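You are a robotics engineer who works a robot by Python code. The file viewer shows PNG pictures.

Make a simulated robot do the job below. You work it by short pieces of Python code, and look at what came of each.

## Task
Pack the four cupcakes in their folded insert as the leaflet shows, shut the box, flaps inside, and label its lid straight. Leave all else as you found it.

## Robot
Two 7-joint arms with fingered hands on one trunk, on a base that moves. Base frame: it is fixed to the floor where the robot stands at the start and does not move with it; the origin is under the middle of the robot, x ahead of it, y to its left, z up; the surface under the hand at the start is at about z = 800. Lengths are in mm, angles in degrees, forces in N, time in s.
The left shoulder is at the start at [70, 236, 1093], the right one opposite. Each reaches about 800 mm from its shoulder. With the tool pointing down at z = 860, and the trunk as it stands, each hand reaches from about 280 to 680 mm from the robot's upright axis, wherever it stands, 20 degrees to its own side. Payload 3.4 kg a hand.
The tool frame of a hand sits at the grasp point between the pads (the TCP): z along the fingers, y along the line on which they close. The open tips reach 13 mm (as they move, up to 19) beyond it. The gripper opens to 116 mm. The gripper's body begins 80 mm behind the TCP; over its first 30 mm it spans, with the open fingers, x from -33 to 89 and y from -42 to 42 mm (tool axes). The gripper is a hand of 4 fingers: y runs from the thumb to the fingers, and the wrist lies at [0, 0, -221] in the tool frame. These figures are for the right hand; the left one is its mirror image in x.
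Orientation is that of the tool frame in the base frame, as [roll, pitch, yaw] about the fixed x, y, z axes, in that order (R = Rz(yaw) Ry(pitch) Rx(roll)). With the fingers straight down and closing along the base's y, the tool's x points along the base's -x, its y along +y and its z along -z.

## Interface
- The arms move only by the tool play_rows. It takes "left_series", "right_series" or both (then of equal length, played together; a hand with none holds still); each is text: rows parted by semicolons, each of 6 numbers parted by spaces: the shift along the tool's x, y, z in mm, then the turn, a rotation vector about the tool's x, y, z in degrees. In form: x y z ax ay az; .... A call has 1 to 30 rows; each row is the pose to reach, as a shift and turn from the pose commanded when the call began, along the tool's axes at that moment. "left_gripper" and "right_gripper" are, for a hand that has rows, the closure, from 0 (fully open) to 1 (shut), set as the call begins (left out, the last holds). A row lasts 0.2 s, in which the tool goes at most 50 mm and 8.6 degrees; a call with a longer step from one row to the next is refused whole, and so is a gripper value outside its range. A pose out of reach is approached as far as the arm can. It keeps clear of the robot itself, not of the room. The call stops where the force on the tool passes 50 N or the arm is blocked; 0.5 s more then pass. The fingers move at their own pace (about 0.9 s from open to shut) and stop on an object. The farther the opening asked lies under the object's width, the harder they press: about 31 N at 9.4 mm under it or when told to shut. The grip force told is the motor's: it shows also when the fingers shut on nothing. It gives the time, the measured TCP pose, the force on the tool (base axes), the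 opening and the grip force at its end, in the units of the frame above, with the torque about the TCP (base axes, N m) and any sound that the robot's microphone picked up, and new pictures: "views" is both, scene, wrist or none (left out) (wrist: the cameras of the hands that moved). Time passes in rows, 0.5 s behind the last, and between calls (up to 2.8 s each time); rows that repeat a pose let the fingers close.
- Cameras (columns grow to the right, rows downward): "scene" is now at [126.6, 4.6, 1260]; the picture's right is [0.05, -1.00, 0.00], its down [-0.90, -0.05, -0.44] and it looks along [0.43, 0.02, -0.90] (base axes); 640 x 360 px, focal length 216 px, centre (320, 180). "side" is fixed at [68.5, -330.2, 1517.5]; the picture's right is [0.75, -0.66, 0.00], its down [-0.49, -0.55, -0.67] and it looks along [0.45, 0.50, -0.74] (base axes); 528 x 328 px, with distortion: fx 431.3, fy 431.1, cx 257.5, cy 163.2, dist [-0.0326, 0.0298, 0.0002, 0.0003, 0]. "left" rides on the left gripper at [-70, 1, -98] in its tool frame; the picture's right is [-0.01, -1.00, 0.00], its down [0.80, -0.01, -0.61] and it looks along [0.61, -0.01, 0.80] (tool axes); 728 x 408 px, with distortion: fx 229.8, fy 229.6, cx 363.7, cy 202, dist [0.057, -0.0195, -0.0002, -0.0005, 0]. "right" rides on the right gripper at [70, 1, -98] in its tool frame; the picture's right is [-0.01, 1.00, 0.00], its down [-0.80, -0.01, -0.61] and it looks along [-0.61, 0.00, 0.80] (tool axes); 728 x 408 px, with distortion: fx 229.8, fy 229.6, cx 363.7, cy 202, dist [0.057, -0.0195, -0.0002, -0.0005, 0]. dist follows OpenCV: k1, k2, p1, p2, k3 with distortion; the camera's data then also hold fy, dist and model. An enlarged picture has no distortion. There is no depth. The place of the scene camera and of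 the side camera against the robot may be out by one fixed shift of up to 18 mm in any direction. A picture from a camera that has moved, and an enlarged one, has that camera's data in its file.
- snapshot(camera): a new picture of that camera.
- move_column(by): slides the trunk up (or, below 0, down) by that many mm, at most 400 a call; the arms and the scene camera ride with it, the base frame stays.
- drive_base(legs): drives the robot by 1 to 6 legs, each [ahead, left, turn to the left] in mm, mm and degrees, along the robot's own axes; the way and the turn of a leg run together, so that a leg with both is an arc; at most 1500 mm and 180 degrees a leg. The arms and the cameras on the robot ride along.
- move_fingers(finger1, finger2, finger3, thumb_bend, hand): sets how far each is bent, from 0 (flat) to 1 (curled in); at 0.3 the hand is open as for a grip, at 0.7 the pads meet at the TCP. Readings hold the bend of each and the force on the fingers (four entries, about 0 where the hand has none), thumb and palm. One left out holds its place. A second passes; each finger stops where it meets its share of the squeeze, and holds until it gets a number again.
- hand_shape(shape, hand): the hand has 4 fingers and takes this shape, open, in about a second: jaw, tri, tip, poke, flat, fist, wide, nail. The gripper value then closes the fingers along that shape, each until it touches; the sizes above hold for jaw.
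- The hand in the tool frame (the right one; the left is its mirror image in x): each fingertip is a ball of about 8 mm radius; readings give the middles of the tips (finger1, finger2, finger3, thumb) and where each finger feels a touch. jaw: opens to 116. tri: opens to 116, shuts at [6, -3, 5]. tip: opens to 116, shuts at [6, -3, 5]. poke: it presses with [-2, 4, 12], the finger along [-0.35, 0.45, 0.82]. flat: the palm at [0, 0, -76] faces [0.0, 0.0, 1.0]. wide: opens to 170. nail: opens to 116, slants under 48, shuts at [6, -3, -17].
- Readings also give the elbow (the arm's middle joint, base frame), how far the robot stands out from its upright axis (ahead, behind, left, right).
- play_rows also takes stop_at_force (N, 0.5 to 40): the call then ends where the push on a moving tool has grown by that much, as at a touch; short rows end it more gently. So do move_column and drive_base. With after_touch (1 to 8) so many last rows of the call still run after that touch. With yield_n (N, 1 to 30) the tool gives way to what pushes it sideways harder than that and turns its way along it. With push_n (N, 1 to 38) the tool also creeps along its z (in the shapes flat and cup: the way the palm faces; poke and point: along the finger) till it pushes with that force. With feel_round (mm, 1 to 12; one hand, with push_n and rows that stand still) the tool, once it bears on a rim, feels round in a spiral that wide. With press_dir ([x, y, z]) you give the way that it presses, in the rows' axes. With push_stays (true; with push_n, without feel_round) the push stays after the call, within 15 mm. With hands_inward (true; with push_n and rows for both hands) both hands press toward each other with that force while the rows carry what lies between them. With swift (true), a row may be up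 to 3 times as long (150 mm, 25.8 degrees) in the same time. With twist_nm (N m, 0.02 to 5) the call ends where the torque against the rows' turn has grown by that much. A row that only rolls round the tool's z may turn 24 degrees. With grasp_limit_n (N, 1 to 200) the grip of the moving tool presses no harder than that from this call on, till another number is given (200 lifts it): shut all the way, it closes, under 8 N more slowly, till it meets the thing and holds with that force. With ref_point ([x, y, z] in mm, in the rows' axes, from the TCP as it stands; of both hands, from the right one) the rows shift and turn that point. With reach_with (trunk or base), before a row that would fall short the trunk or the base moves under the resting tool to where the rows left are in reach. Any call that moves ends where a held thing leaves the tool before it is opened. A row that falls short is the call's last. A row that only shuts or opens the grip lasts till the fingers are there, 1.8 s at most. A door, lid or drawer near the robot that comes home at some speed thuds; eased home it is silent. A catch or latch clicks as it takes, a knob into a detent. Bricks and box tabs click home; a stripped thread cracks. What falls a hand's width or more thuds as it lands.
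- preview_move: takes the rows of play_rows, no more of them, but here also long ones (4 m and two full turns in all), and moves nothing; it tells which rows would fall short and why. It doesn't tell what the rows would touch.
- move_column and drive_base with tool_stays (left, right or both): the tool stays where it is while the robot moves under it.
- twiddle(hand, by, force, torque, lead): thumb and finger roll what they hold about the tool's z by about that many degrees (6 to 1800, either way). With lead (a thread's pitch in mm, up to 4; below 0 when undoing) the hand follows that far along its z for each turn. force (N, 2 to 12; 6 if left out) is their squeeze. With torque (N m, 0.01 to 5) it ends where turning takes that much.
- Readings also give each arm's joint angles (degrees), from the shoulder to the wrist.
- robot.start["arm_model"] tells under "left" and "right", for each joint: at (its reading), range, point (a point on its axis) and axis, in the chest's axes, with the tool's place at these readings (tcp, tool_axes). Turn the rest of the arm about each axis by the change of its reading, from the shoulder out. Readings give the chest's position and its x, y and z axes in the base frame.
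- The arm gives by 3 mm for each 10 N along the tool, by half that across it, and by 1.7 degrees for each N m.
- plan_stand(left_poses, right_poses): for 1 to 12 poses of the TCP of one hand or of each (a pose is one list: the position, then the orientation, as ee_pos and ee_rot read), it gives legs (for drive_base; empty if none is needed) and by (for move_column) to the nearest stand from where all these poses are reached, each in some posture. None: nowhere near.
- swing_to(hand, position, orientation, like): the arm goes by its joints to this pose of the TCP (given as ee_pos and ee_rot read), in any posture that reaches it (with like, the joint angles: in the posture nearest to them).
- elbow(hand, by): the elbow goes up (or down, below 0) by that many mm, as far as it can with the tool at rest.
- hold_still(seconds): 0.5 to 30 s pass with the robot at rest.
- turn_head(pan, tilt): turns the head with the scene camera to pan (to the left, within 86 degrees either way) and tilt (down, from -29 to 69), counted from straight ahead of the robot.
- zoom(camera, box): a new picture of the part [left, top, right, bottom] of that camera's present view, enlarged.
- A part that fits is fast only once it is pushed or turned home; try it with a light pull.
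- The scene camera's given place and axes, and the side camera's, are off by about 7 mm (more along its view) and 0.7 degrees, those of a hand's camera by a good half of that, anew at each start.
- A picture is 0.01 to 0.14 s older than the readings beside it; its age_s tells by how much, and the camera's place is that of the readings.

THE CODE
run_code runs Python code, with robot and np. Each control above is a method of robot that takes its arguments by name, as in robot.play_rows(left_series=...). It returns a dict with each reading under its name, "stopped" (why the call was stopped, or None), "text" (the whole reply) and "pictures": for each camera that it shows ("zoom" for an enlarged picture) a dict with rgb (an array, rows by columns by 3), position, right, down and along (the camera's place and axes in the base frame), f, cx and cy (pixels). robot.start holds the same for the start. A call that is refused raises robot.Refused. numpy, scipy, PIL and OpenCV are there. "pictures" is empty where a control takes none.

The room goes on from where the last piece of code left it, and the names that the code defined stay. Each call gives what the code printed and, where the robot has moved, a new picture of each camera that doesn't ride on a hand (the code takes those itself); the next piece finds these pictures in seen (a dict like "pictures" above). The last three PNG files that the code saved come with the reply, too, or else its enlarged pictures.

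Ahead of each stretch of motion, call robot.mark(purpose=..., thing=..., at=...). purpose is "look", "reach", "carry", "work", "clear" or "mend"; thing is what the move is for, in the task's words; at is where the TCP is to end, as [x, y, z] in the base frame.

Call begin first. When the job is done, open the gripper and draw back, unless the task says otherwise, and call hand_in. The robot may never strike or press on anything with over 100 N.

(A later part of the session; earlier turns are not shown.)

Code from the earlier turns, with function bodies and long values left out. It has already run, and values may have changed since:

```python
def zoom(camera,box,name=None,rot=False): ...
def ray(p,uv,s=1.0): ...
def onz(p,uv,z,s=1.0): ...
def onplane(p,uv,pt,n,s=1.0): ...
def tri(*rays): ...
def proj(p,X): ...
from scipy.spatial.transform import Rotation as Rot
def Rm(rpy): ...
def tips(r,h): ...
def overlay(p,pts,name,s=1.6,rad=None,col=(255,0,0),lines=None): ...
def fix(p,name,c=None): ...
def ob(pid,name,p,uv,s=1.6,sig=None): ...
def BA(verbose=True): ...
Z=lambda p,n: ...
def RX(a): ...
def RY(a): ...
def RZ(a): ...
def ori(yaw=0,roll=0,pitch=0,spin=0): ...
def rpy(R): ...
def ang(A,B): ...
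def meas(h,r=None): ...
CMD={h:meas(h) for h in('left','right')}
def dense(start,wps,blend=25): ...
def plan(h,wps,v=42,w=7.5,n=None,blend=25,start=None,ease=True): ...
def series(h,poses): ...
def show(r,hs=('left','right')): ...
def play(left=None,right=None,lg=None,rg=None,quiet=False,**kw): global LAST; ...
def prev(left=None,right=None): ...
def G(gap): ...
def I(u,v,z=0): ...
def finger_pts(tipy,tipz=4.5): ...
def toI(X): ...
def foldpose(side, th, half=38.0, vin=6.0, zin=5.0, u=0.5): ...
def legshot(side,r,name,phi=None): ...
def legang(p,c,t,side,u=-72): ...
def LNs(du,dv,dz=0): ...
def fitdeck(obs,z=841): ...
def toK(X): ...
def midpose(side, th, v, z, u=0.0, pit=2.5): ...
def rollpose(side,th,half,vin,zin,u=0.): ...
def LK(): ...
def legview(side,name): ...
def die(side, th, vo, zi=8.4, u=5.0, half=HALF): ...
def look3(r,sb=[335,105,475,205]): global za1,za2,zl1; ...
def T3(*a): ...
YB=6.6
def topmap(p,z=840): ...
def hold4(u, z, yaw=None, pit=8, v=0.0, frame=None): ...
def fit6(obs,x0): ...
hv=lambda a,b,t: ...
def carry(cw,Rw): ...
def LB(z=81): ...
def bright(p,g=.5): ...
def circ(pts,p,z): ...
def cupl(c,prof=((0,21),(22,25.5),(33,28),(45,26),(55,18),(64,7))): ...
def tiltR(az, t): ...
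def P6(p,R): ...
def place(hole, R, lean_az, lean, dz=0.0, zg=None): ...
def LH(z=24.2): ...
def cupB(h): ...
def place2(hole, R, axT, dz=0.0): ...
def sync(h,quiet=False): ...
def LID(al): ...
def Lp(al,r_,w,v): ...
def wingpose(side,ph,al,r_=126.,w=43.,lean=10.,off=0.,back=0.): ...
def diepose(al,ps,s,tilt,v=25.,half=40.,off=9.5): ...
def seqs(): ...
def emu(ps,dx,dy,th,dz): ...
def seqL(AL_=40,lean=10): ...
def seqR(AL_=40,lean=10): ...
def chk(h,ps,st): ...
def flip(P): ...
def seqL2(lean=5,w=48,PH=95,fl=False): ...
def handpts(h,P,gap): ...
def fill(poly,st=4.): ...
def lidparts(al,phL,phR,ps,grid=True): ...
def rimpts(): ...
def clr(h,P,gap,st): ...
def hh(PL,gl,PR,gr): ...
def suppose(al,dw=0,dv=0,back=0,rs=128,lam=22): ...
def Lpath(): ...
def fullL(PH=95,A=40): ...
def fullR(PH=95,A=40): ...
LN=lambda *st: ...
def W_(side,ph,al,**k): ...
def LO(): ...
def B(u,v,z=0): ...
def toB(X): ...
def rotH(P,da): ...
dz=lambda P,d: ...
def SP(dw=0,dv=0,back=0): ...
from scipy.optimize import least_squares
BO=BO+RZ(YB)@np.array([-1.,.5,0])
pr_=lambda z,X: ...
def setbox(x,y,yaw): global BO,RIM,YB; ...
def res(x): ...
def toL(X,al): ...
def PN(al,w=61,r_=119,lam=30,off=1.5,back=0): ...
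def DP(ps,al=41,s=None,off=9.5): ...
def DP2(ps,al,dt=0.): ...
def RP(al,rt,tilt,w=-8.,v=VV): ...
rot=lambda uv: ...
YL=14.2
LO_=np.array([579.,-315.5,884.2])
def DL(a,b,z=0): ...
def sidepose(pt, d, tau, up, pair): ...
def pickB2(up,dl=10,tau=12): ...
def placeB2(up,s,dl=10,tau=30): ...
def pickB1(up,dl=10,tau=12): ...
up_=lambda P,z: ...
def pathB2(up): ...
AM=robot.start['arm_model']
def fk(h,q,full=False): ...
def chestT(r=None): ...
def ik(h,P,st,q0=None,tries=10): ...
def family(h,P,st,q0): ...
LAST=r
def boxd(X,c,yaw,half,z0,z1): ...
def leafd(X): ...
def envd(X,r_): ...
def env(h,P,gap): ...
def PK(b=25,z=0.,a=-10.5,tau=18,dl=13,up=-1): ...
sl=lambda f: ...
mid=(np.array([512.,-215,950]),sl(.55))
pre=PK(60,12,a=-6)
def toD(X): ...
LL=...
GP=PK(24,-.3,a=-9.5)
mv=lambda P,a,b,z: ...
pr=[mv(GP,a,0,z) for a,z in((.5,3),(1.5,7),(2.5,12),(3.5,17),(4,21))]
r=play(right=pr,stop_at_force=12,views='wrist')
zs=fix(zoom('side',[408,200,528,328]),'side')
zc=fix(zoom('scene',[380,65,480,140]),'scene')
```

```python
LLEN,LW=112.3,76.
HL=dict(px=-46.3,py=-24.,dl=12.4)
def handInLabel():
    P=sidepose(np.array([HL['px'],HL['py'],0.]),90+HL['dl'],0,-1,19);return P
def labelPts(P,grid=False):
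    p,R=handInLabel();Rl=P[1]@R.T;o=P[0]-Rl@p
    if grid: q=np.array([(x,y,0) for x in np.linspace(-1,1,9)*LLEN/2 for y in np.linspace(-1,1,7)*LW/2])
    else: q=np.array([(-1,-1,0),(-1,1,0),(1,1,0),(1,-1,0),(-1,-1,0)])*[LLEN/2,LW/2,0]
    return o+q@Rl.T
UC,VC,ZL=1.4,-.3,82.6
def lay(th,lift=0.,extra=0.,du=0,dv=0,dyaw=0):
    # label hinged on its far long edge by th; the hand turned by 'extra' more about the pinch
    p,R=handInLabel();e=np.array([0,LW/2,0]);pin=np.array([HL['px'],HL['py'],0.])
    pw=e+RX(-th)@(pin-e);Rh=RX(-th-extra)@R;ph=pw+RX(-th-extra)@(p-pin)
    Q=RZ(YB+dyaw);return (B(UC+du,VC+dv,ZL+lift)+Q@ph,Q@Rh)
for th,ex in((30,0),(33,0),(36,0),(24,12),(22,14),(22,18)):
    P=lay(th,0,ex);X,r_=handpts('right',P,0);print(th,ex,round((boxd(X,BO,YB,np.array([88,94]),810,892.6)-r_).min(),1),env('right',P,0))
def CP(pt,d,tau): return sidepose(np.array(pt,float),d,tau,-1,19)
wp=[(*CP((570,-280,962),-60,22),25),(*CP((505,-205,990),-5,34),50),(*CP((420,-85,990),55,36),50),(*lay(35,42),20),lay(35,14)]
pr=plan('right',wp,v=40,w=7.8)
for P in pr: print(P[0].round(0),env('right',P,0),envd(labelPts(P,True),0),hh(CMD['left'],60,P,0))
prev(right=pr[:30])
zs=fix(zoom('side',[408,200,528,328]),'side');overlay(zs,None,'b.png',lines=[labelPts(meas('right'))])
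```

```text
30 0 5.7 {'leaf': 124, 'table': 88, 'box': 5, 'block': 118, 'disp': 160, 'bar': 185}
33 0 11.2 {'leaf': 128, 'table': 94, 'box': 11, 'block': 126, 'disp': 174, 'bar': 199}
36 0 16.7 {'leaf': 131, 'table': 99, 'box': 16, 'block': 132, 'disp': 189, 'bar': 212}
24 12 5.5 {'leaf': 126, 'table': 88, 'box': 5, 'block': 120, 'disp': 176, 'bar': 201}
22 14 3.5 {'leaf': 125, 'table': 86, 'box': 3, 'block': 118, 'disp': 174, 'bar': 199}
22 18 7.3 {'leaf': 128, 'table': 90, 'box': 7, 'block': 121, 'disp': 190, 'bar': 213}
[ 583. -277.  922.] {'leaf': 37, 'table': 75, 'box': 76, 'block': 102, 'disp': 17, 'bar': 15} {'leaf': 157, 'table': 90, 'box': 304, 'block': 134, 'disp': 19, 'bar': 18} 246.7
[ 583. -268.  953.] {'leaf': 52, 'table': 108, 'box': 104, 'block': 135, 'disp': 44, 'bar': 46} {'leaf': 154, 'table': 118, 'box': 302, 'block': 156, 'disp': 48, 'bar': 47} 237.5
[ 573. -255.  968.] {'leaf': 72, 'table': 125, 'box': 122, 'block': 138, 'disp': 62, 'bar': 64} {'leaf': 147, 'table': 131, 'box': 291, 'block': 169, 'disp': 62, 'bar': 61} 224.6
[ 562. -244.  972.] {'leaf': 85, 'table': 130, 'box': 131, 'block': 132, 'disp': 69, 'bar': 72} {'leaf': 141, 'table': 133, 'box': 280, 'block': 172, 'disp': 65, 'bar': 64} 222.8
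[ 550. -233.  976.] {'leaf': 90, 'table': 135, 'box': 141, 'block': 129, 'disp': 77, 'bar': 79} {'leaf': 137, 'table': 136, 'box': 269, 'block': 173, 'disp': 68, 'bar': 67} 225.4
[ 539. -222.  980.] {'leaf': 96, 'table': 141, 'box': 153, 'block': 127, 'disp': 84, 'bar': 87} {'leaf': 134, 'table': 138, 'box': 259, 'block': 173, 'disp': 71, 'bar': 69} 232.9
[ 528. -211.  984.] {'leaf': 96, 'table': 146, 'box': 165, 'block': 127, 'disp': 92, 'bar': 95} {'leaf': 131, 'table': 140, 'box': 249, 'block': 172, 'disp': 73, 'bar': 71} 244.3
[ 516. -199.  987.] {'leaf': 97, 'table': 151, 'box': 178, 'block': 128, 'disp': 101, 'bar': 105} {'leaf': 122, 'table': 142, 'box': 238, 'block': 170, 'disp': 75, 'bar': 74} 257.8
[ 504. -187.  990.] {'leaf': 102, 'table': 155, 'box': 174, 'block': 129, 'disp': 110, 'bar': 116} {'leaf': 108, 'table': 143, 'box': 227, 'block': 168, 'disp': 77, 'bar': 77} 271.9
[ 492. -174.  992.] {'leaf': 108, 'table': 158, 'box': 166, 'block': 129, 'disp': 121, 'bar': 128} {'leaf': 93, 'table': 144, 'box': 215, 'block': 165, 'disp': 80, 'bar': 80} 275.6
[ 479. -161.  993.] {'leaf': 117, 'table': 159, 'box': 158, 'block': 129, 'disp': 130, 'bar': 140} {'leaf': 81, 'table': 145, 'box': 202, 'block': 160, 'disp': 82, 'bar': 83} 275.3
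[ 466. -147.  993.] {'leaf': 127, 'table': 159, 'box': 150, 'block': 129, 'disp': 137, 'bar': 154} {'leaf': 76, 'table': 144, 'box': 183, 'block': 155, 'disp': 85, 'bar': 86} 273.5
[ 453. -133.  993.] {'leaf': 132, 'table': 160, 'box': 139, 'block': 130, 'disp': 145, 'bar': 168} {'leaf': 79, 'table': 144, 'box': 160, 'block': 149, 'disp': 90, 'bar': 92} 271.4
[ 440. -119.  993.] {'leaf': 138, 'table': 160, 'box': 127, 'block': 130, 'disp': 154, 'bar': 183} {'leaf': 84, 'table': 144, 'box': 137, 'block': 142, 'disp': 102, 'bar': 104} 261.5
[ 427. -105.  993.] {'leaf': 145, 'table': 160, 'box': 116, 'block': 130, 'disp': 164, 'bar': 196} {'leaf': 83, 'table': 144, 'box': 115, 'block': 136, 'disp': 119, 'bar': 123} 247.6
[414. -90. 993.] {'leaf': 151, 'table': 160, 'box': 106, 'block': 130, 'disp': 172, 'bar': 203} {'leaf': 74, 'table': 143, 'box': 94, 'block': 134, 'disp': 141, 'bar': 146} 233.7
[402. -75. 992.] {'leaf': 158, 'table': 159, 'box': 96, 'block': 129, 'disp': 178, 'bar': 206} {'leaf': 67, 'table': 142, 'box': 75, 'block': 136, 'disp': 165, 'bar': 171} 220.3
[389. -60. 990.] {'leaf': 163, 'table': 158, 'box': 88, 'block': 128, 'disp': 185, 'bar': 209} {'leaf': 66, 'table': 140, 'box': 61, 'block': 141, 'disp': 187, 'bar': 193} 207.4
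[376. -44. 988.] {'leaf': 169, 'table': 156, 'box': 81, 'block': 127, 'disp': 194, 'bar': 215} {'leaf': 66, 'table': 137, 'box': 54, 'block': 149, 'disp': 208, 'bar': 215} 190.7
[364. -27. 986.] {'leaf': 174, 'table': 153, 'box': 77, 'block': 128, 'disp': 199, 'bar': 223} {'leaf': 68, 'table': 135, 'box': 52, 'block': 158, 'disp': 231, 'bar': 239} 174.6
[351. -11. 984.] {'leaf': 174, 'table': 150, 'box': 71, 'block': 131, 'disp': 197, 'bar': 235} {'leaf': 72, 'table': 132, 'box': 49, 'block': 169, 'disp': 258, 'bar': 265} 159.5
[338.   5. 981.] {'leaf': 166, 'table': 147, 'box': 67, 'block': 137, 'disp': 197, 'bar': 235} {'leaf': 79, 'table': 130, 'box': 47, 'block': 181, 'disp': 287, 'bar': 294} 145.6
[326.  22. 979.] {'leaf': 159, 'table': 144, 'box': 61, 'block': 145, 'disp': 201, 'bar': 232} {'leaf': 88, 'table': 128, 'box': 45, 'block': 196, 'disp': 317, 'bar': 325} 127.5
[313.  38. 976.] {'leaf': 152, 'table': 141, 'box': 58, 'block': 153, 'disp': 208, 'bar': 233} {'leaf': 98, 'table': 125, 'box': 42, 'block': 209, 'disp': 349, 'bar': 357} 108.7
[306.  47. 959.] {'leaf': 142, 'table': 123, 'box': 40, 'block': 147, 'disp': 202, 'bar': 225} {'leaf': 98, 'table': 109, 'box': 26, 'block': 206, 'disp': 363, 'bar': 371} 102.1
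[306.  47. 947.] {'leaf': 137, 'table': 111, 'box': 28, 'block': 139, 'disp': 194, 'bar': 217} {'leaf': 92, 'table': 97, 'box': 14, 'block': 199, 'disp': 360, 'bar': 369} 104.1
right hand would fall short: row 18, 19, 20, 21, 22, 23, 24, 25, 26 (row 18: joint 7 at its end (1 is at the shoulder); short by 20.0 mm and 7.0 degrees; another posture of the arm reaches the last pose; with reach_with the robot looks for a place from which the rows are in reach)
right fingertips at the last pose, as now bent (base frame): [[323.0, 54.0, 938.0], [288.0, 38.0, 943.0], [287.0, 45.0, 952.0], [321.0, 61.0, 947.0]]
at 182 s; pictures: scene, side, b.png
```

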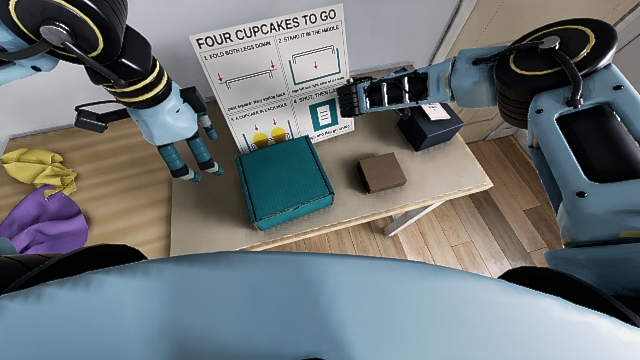

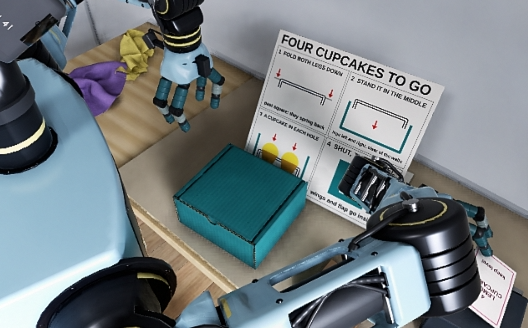

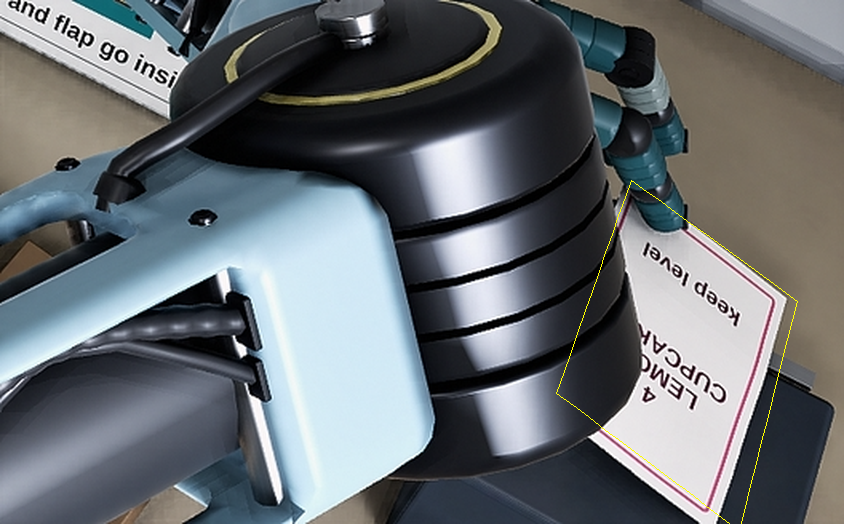

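```python
def fkW(h,q):
    c,Cq=chestT();p,R=fk(h,q);return (c+Cq@p,Cq@R)
def ikW(h,P,q0,ze=None,wq=.02):
    lo,hi=np.array(AM[h]['range']).T;c,Cq=chestT();q0=np.array(q0,float)
    def f(q):
        a,b,pts=fk(h,q,True);return np.concatenate([c+Cq@a-P[0],Rot.from_matrix((Cq@b).T@P[1]).as_rotvec(degrees=True)*3,wq*(q-q0),[0 if ze is None else .1*((c+Cq@pts[3])[2]-ze)]])
    s=least_squares(f,np.clip(q0,lo+.1,hi-.1),bounds=(lo,hi));return s.x,np.linalg.norm(s.fun[:6])
qa,e=ikW('right',CP((570,-280,962),-60,22),LAST['right_joint angles']);print(qa.round(0),e)
qb,e=ikW('right',lay(35,42),[93,43,-116,116,-30,35,-87],1170);print(qb.round(0),e)
for f in np.linspace(0,1,11):
    q=qa+(qb-qa)*f;P=fkW('right',q);z=P[1][:,2]
    print(round(f,1),P[0].round(0),'d',round(np.degrees(np.arctan2(z[1],z[0]))),'tau',round(-np.degrees(np.arcsin(z[2]))),'nz',round(-P[1][2,1],2),min(env('right',P,0).values()),envd(labelPts(P,True),0))
```

```text
[ 102.   13. -126.   85.   47.  -97.  -53.] 0.0025595768630538606
[  95.   36. -106.  114.  -35.   51.  -71.] 0.007493433884574798
0.0 [ 584. -266.  964.] d -60 tau 22 nz 0.93 55 {'leaf': 154, 'table': 129, 'box': 303, 'block': 164, 'disp': 59, 'bar': 58}
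0.1 [ 624. -220.  952.] d -41 tau 26 nz 0.89 33 {'leaf': 109, 'table': 109, 'box': 279, 'block': 165, 'disp': 38, 'bar': 36}
0.2 [ 649. -161.  950.] d -21 tau 27 nz 0.87 -9 {'leaf': 65, 'table': 94, 'box': 251, 'block': 183, 'disp': 72, 'bar': 65}
0.3 [654. -96. 957.] d -1 tau 27 nz 0.85 -10 {'leaf': 37, 'table': 92, 'box': 220, 'block': 211, 'disp': 114, 'bar': 109}
0.4 [639. -32. 969.] d 19 tau 24 nz 0.85 -10 {'leaf': 28, 'table': 99, 'box': 188, 'block': 237, 'disp': 166, 'bar': 164}
0.5 [604.  25. 983.] d 37 tau 22 nz 0.87 -8 {'leaf': 13, 'table': 114, 'box': 160, 'block': 249, 'disp': 219, 'bar': 218}
0.6 [552.  68. 995.] d 54 tau 20 nz 0.89 1 {'leaf': 2, 'table': 130, 'box': 138, 'block': 253, 'disp': 266, 'bar': 267}
0.7 [ 489.   92. 1001.] d 71 tau 20 nz 0.9 49 {'leaf': 0, 'table': 142, 'box': 113, 'block': 253, 'disp': 306, 'bar': 310}
0.8 [423.  97. 999.] d 87 tau 23 nz 0.9 70 {'leaf': 2, 'table': 147, 'box': 77, 'block': 249, 'disp': 338, 'bar': 343}
0.9 [360.  81. 990.] d 103 tau 27 nz 0.88 65 {'leaf': 51, 'table': 141, 'box': 60, 'block': 239, 'disp': 358, 'bar': 365}
1.0 [306.  47. 975.] d 118 tau 34 nz 0.82 56 {'leaf': 105, 'table': 125, 'box': 42, 'block': 216, 'disp': 367, 'bar': 375}
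at 182 s; pictures: none, as the robot has not moved
```

```python
def carry(t1,t2,t3=None,z=990):
    wp=[(*CP((570,-280,962),-60,22),25),(*CP((505,-205,z),-5,t1),50),(*CP((420,-85,z),55,t2),50)]
    if t3: wp.append((*CP((360,0,z-10),90,t3),40))
    return plan('right',wp+[(*lay(35,42),20),lay(35,14)],v=40,w=7.8)
for a in[(28,26),(25,22),(22,18),(20,14),(18,10),(15,5),(20,18,22),(20,12,18)]:
    pr=carry(*a);print(a,len(pr),chk('right',pr,(0,0,0,0)),min(min(env('right',P,0).values()) for P in pr[2:-2]),min(min(envd(labelPts(P,True),0).values()) for P in pr[2:-2]))
```

```text
(28, 26) 26 18, 19, 20, 21, 22, 23, 24, 25, 26 joint 3 19.0/7.0 57 43
(25, 22) 26 ok 57 43
(22, 18) 27 ok 56 43
(20, 14) 27 ok 56 43
(18, 10) 27 ok 56 43
(15, 5) 27 ok 56 44
(20, 18, 22) 27 ok 56 44
(20, 12, 18) 27 ok 55 44
at 182 s; pictures: scene, side
```

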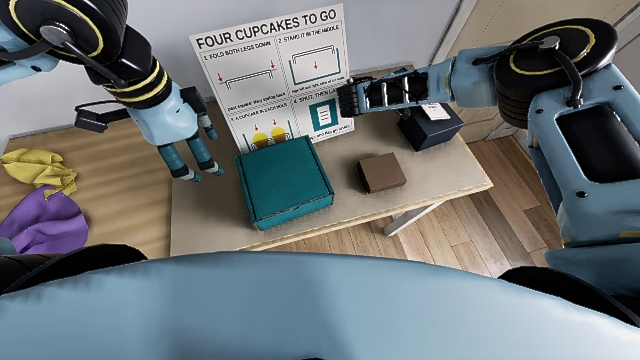

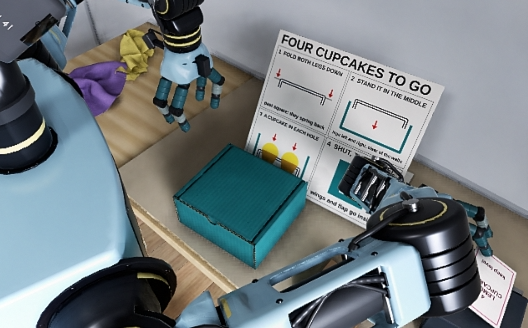

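```python
wp=[(*CP((570,-280,962),-60,22),25),(*CP((505,-205,990),-5,20),50),(*CP((420,-85,990),55,16),50),(*lay(35,42),20),lay(35,22)]
pr=plan('right',wp,v=40,w=7.8);prev(right=pr)
robot.mark(purpose='carry',thing='label',at=list(map(float,lay(24,0,12)[0])))
r=play(right=pr,views='wrist')
if r['stopped']: sync('right')
LP=labelPts(meas('right'))
zs=fix(zoom('side',[175,140,315,260]),'side');overlay(zs,tips(r,'right'),'a.png',lines=[LP])
zc=fix(zoom('scene',[225,125,365,235]),'scene');overlay(zc,tips(r,'right'),'b.png',lines=[LP]+LO())
sl_=fix(robot.snapshot(camera='left')['pictures']['left'],'left');overlay(sl_,tips(r,'right'),'c.png',lines=[LP]+LO())
```

```text
every row is in reach
right fingertips at the last pose, as now bent (base frame): [[323.0, 54.0, 946.0], [288.0, 38.0, 951.0], [287.0, 45.0, 960.0], [321.0, 61.0, 955.0]]
t 187.8 stopped: None
  right pos [305.1, 46.2, 953.7] rot [-124.2, 7.0, 23.6] F [0.1, 0.6, 0.8] gap 0.0 grip 6.3 ff [5.5, 0.1, 0.0, 0.0, 5.5, 0.0] | err [-1.4 -0.4 -1.6] 0.2
    q [99.9, 33.1, -115.0, 113.2, -27.2, 46.1, -79.1] elbow [255.8, -364.4, 1187.6]
  extra: ['right_touch: [[19.2, 1.2, 5.6], -, -, [18.7, 1.4, 4.5]]', "right joints allow a turn about the tool's z of: [290.0, -110.0]"]
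at 188 s; pictures: scene, side, a.png, b.png, c.png
```

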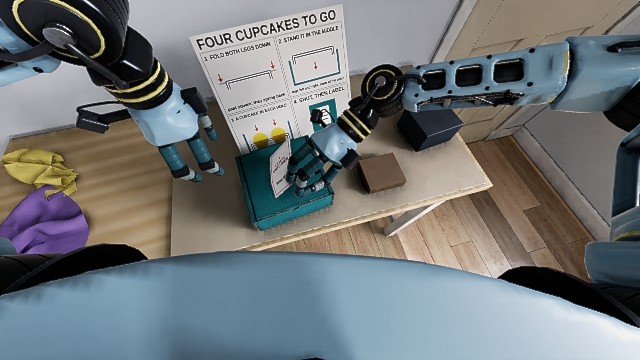

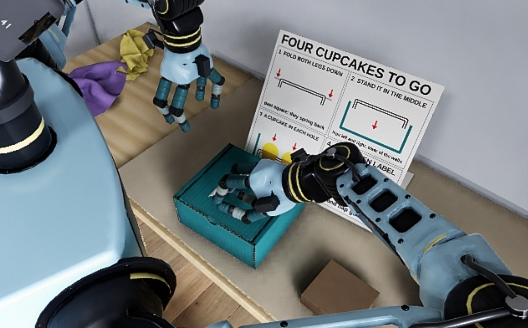

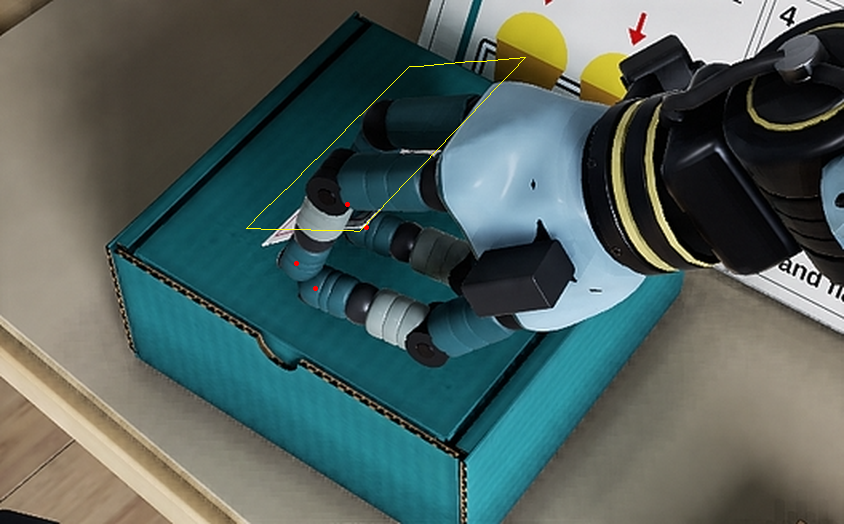

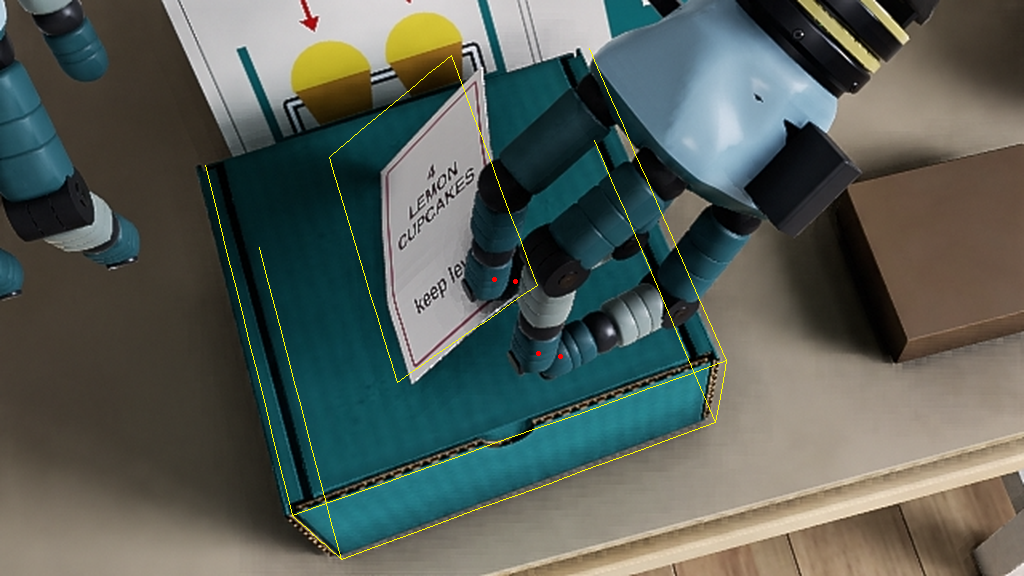

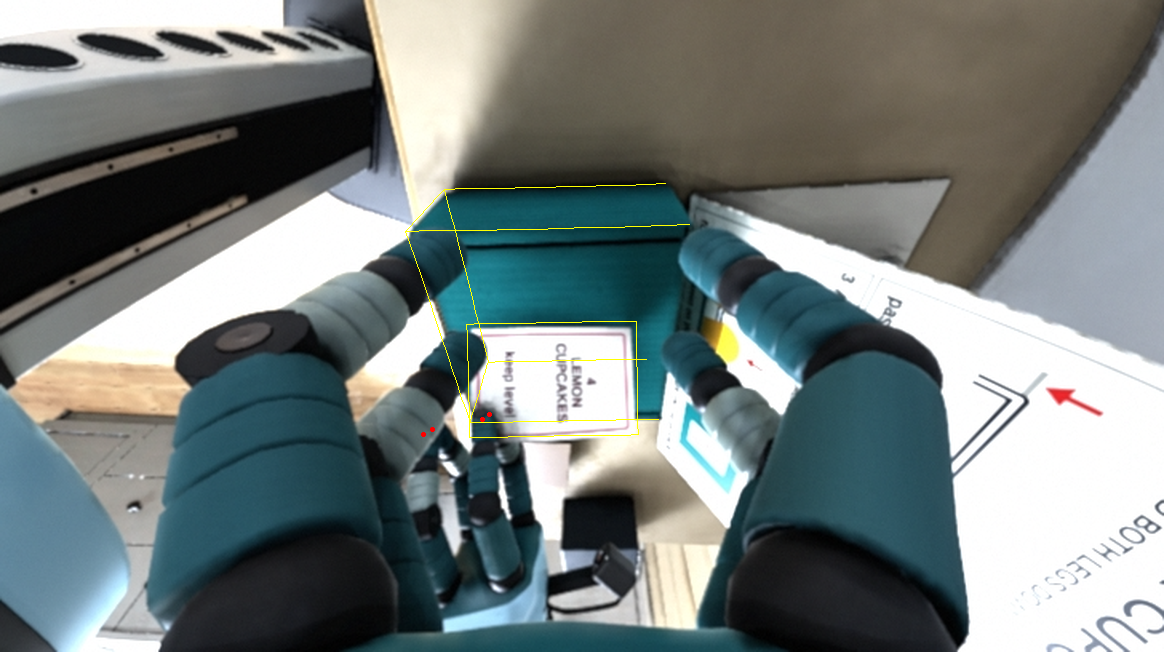

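```python
zc=fix(zoom('scene',[250,130,330,205]),'scene');overlay(zc,None,'a.png')
zl=fix(zoom('left',[270,180,430,290]),'left');overlay(zl,None,'b.png')
sr=fix(robot.snapshot(camera='right')['pictures']['right'],'right');overlay(sr,None,'c.png')
```

```text
at 188 s; pictures: a.png, b.png, c.png
```

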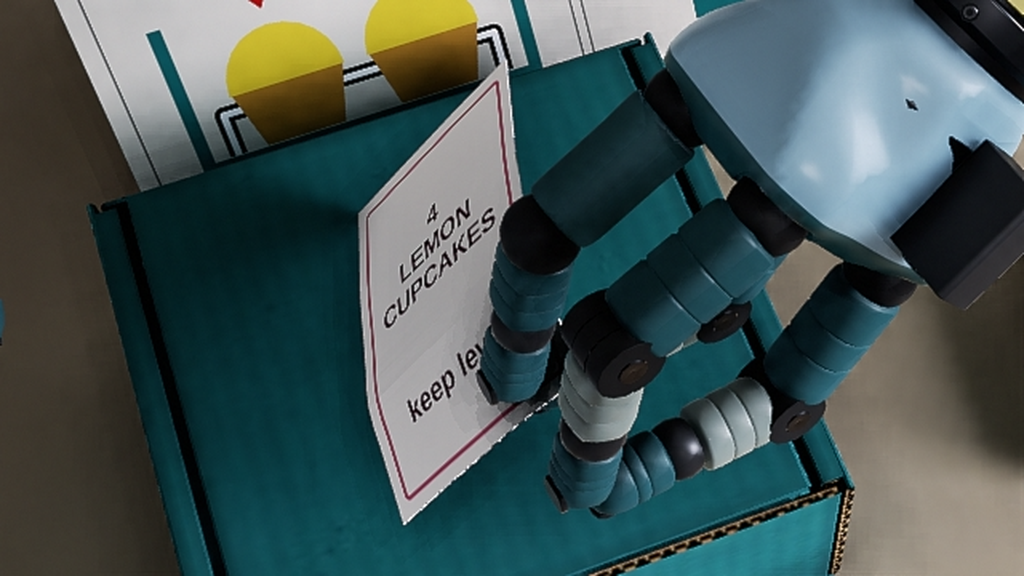

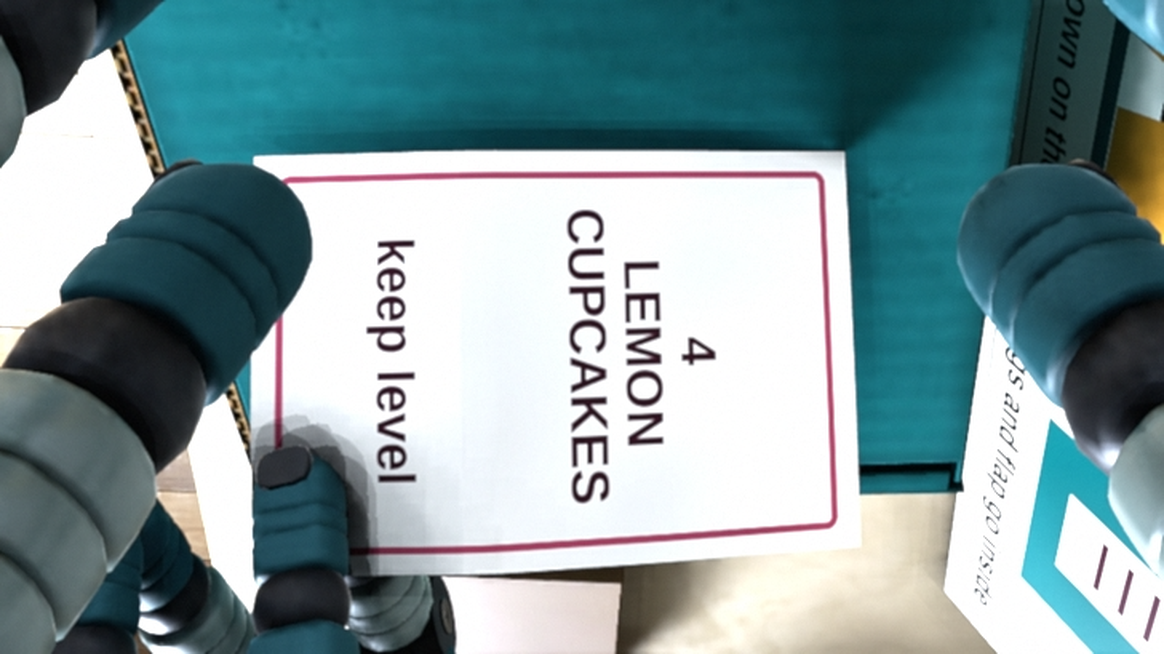

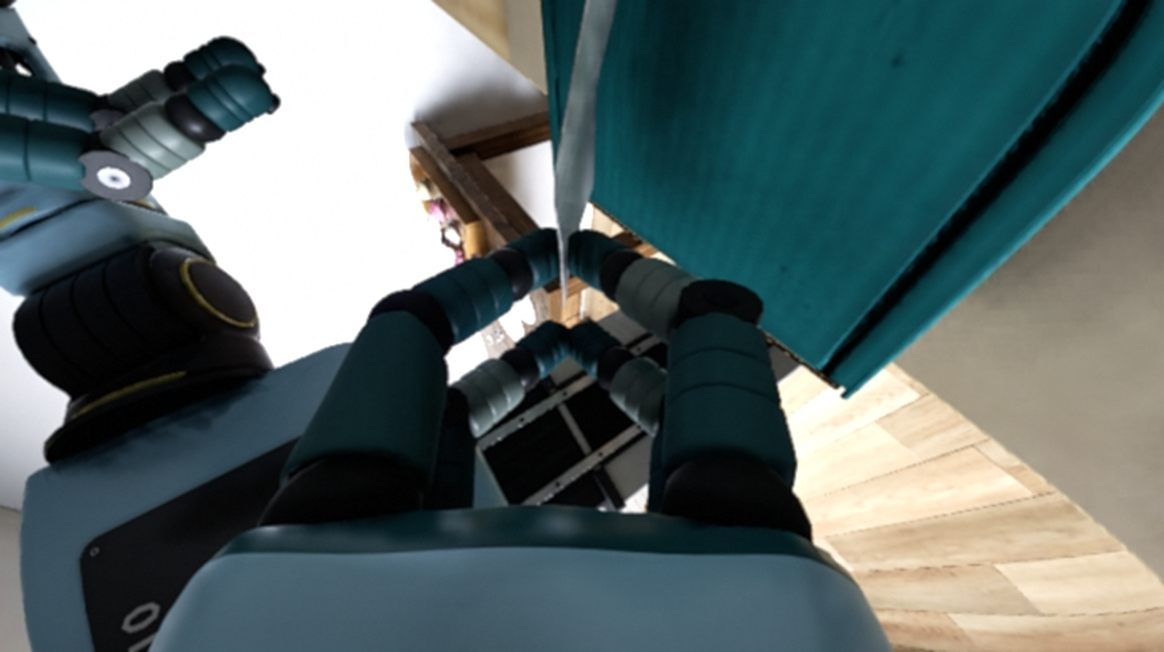

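```python
Q={'farRear':((zc,(358,213)),(zl,(845,151))),'nearRear':((zc,(507,62)),(zl,(862,548))),'farFront':((zc,(403,525)),(zl,(253,156)),(zs,(262,247))),'kink':((zc,(368,405)),(zl,(415,150)))}
LC={}
for k,v in Q.items(): X,e=T3(*v);LC[k]=X;print(k,toB(X).round(1),e)
print(toB(LP).round(1));print(toB(tips(LAST,'right')).round(1))
# how well the scene camera sees the box from here
for nm,uv in(('RL',(88,205)),('RR',(650,34)),('FR',(853,487))): print(nm,toB(onz(zc,uv,891.5,1.6)).round(1))
print(toB(onz(zl,(957,465),892,1.6)).round(1))
```

```text
farRear [[54.6 18.2 85.3]] [1.4 1.4]
nearRear [[ 54.9 -36.7 136.9]] [2. 2.]
farFront [[-56.1  30.6  97.9]] [2.5 1.8 1.3]
kink [[-22.9  33.  104.5]] [1.6 1.6]
[[-56.2 -24.7 146.6]
 [-56.1  37.7 103.2]
 [ 56.2  37.6 103.3]
 [ 56.1 -24.8 146.7]
 [-56.2 -24.7 146.6]]
[[-45.2 -18.4 133. ]
 [-83.2 -24.3 139.1]
 [-83.5 -16.4 149.1]
 [-46.2 -10.7 142.7]]
RL [[88.2 97.2 81.5]]
RR [[ 88.4 -89.2  81.5]]
FR [[-84.3 -90.5  81.5]]
[[ 88.7 -83.1  82. ]]
at 188 s; pictures: none, as the robot has not moved
```

```python
def fixS(p):
    q=fix(p,'scene');q['position']=q['position']+RZ(YB)@np.array([-1.2,-3.6,0]);return q
zc2=fixS(zoom('scene',[250,130,330,205]))
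for k,v in {'farRear':((zc2,(358,213)),(zl,(845,151))),'nearRear':((zc2,(507,62)),(zl,(862,548))),'farFront':((zc2,(403,525)),(zl,(253,156)),(zs,(262,247))),'kink':((zc2,(368,405)),(zl,(415,150)))}.items(): X,e=T3(*v);print(k,toB(X).round(1),e)
p,R=CMD['right']
pin=lambda P:P[0]+P[1]@np.array([19,0,5.])
def about(P,Q,d=(0,0,0)):
    U_=RZ(YB);Qw=U_@Q@U_.T;c=pin(P);return (c+Qw@(P[0]-c)+U_@np.array(d,float),Qw@P[1])
pr=[about(CMD['right'],RX(a),(0,0,z)) for a,z in((1.5,1.5),(5,3),(8,4))]
r=play(right=pr)
zc=fixS(zoom('scene',[250,130,330,205]));overlay(zc,None,'a.png')
zl=fix(zoom('left',[270,180,430,290]),'left');overlay(zl,None,'b.png')
```

```text
farRear [[55.5 14.9 81.5]] [1. 1.]
nearRear [[ 55.5 -40.5 134.3]] [1.9 1.9]
farFront [[-56.7  29.1  97.4]] [1.  1.1 0.3]
kink [[-23.2  30.  101.5]] [2.3 2.3]
t 189.5 stopped: None
  right pos [306.7, 45.4, 958.1] rot [-116.5, 5.4, 24.6] F [0.0, -0.2, 0.3] gap 0.0 grip 6.3 ff [5.5, 0.0, 0.0, 0.0, 5.5, 0.0] | err [ 0.1 -0.6 -0.1] 0.2
    q [92.8, 36.6, -111.3, 111.7, -24.1, 48.2, -86.6] elbow [252.1, -379.1, 1161.2]
  extra: ['right_touch: [[19.3, 0.7, 4.6], -, -, [19.0, 0.3, 3.9]]', "right joints allow a turn about the tool's z of: [300.0, -110.0]"]
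at 189 s; pictures: scene, side, a.png, b.png
```

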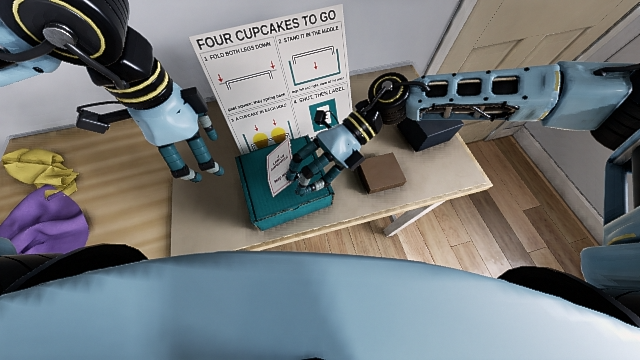

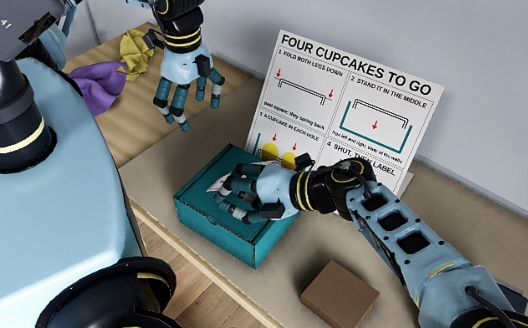

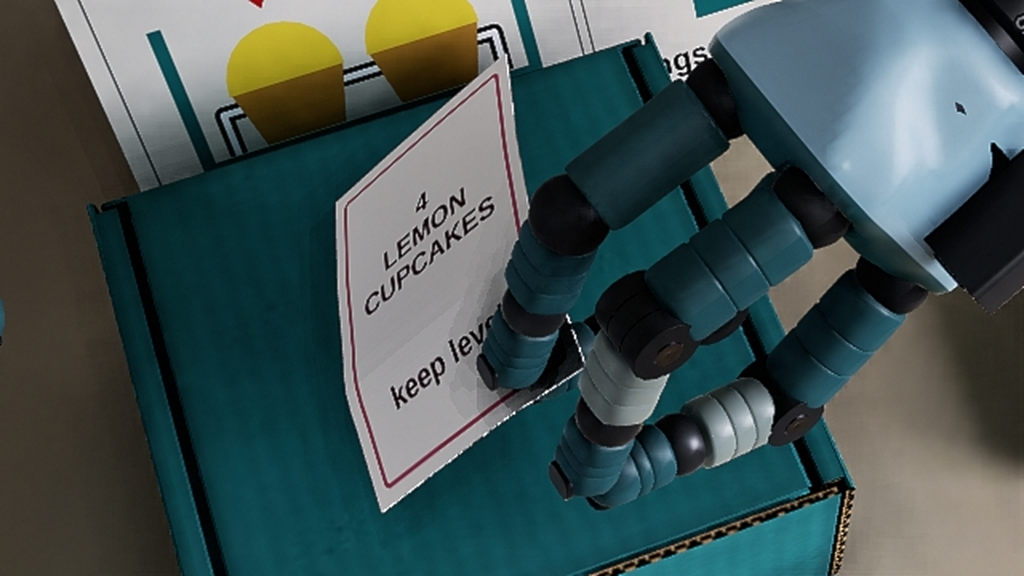

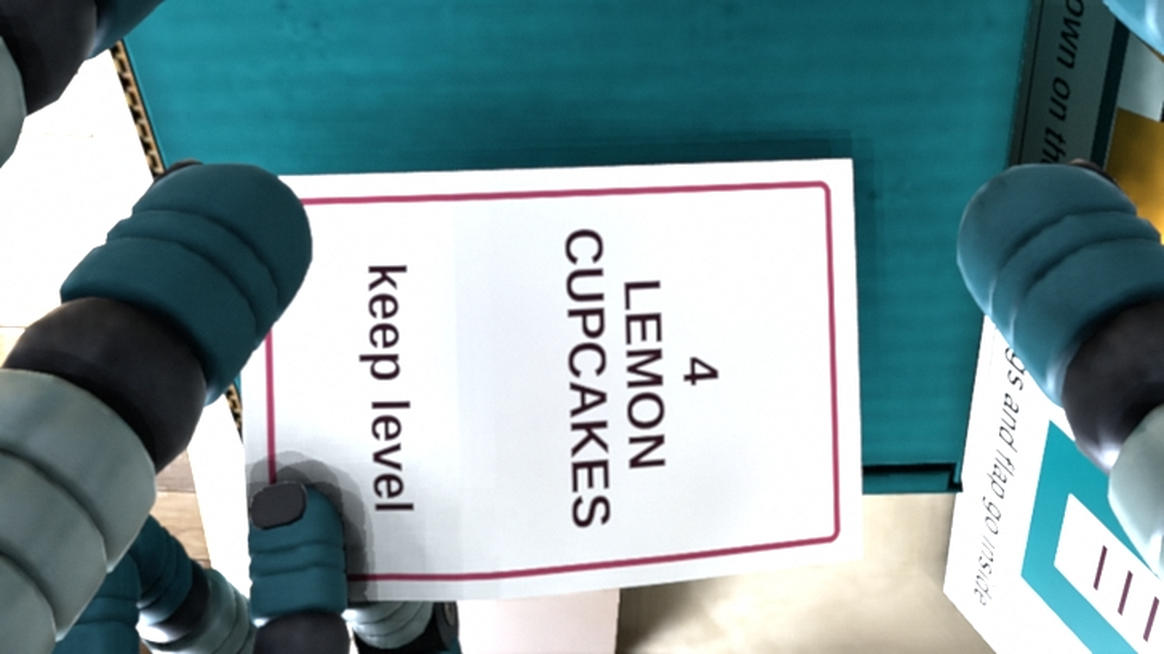

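```python
zs=fix(zoom('side',[190,155,270,225]),'side');overlay(zs,None,'a.png')
for k,v in {'farRear':((zc,(335,203)),(zl,(852,158))),'nearRear':((zc,(506,53)),(zl,(864,561))),'kink':((zc,(343,385)),(zl,(455,172)))}.items(): X,e=T3(*v);LC[k]=X;print(k,toB(X).round(1),e)
print('pin',toB(pin(meas('right'))).round(1))
sr=fix(zoom('right',[264,0,464,200]),'right');overlay(sr,None,'c.png')
```

```text
farRear [[55.6 20.3 90.3]] [1.1 1.1]
nearRear [[ 56.  -40.8 137.2]] [1.5 1.5]
kink [[-16.4  32.9 108.8]] [0.1 0.1]
pin [[-44.9 -13.7 144.1]]
at 189 s; pictures: a.png, c.png
```

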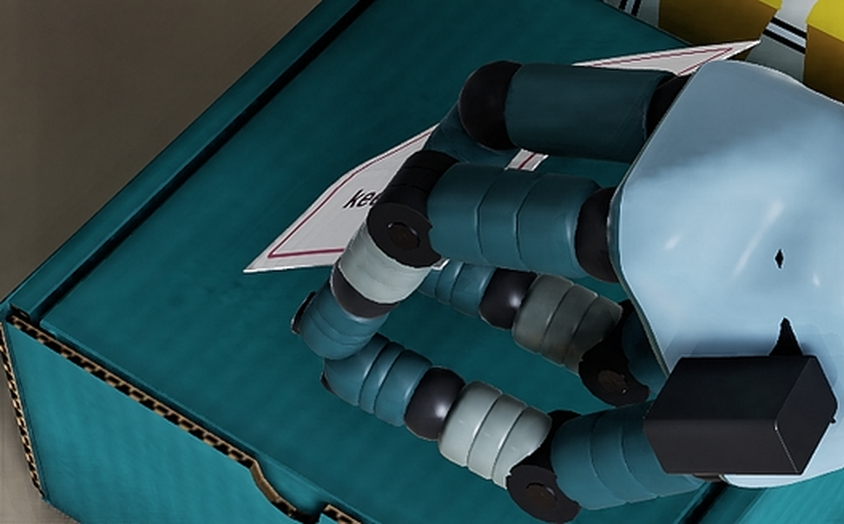

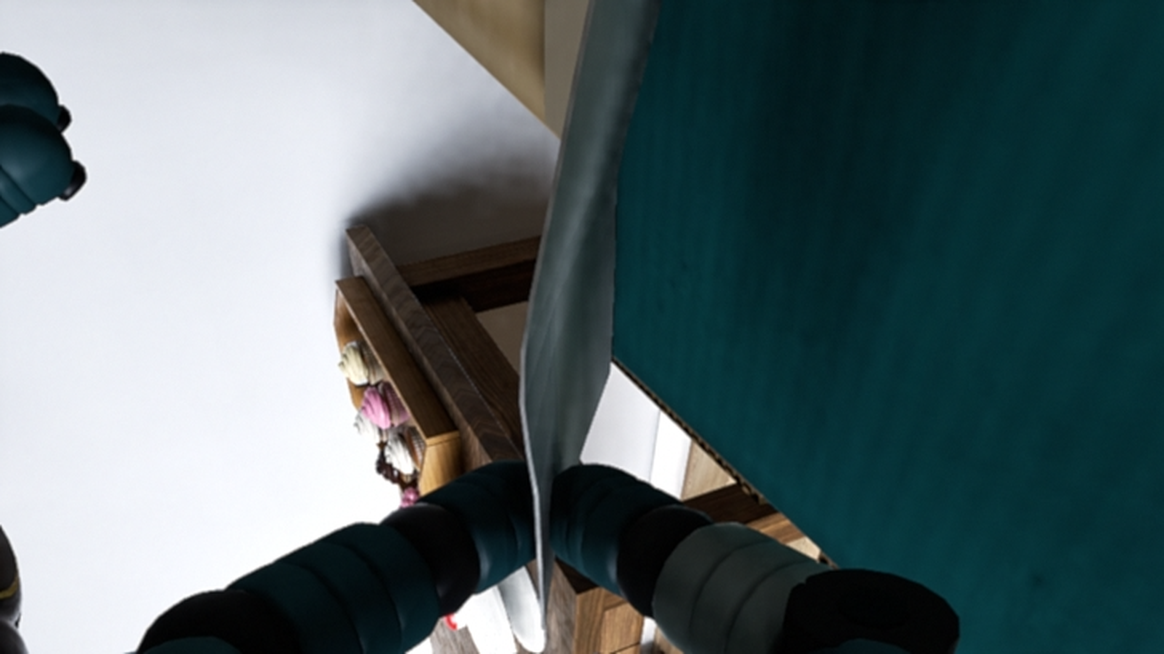

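```python
def strips(Ph,x,ang_=None):
    # x: px,py (pinch in label coords), rotvec of pinched strip in the hand frame (deg), hinge angles
    R0=handInLabel()[1].T;Rl=Ph[1]@Rot.from_rotvec(x[2:5],degrees=True).as_matrix()@R0
    a1,a2=x[5:7] if ang_ is None else ang_
    o=pin(Ph)+Rl@np.array([-LLEN/2-x[0],-x[1],0]);L3=LLEN/3;c=[o]
    for a in(0,a1,a1+a2): c.append(c[-1]+Rl@RY(a)@np.array([L3,0,0]))
    c=np.array(c);hw=Rl[:,1]*LW/2;return c+hw,c-hw,Rl
def outl(Ph,x,ang_=None):
    f,n,_=strips(Ph,x,ang_);return [np.vstack([f,n[::-1],f[:1]]),[f[1],n[1]],[f[2],n[2]]]
def dl_(z,pl,uv):
    q=np.array([pr_(z,X) for X in pl]);best=None
    for a,b in zip(q[:-1],q[1:]):
        t=np.clip(np.dot(uv-a,b-a)/np.dot(b-a,b-a),0,1);d=np.array(uv)-(a+t*(b-a));n=np.array([-(b-a)[1],(b-a)[0]]);v=np.sign(d@n)*np.linalg.norm(d)
        if best is None or abs(v)<abs(best): best=v
    return [best]
Ph=meas('right')
def res(x):
    f,n,_=strips(Ph,x)
    return np.concatenate([pr_(zc,f[0])-(383,514),pr_(zc,f[3])-(335,203),pr_(zc,n[3])-(506,53),pr_(zl,f[3])-(852,158),pr_(zl,n[3])-(864,561),pr_(zs,f[0])-(243,272),pr_(zs,n[3])-(760,41),
      dl_(zl,f,(290,176)),dl_(zl,f,(455,172)),dl_(zl,n,(350,601)),dl_(zl,n,(470,600)),dl_(zl,[f[0],n[0]],(243,430)),dl_(zc,f,(343,385)),dl_(zc,f,(336,290)),dl_(zc,[f[0],n[0]],(490,430)),dl_(zs,f,(360,163)),dl_(zs,[f[0],n[0]],(330,266))])
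s=least_squares(res,[-46,-22,0,0,0,12,4]);XL=s.x;print(XL.round(1),s.fun.round(0))
f,n,Rl=strips(Ph,XL);print(toB(f).round(1),toB(n).round(1),(RZ(-YB)@Rl).round(3))
overlay(zc,None,'a.png',lines=outl(Ph,XL));overlay(zl,None,'b.png',lines=outl(Ph,XL));overlay(zs,None,'c.png',lines=outl(Ph,XL))
```

```text
[-46.4 -20.4  -9.7  -0.2   2.7  14.1   1.9] [ -3.  -9.  -3.  -4.  -3.  -4.  -8.   1. -11.  -4.   5.  -1.  -1.  -4.   1.   1.  -2.   1.   0.  -1.  -0.   5.  -3.  -1.]
[[-54.9  32.9 108.9]
 [-17.5  32.9 108.7]
 [ 18.8  27.4 101.1]
 [ 54.7  21.1  92.6]] [[-54.6 -27.7 154.7]
 [-17.2 -27.7 154.5]
 [ 19.  -33.3 147. ]
 [ 54.9 -39.6 138.4]] [[ 1.  -0.   0. ]
 [-0.   0.8  0.6]
 [-0.  -0.6  0.8]]
at 189 s; pictures: a.png, b.png, c.png
```

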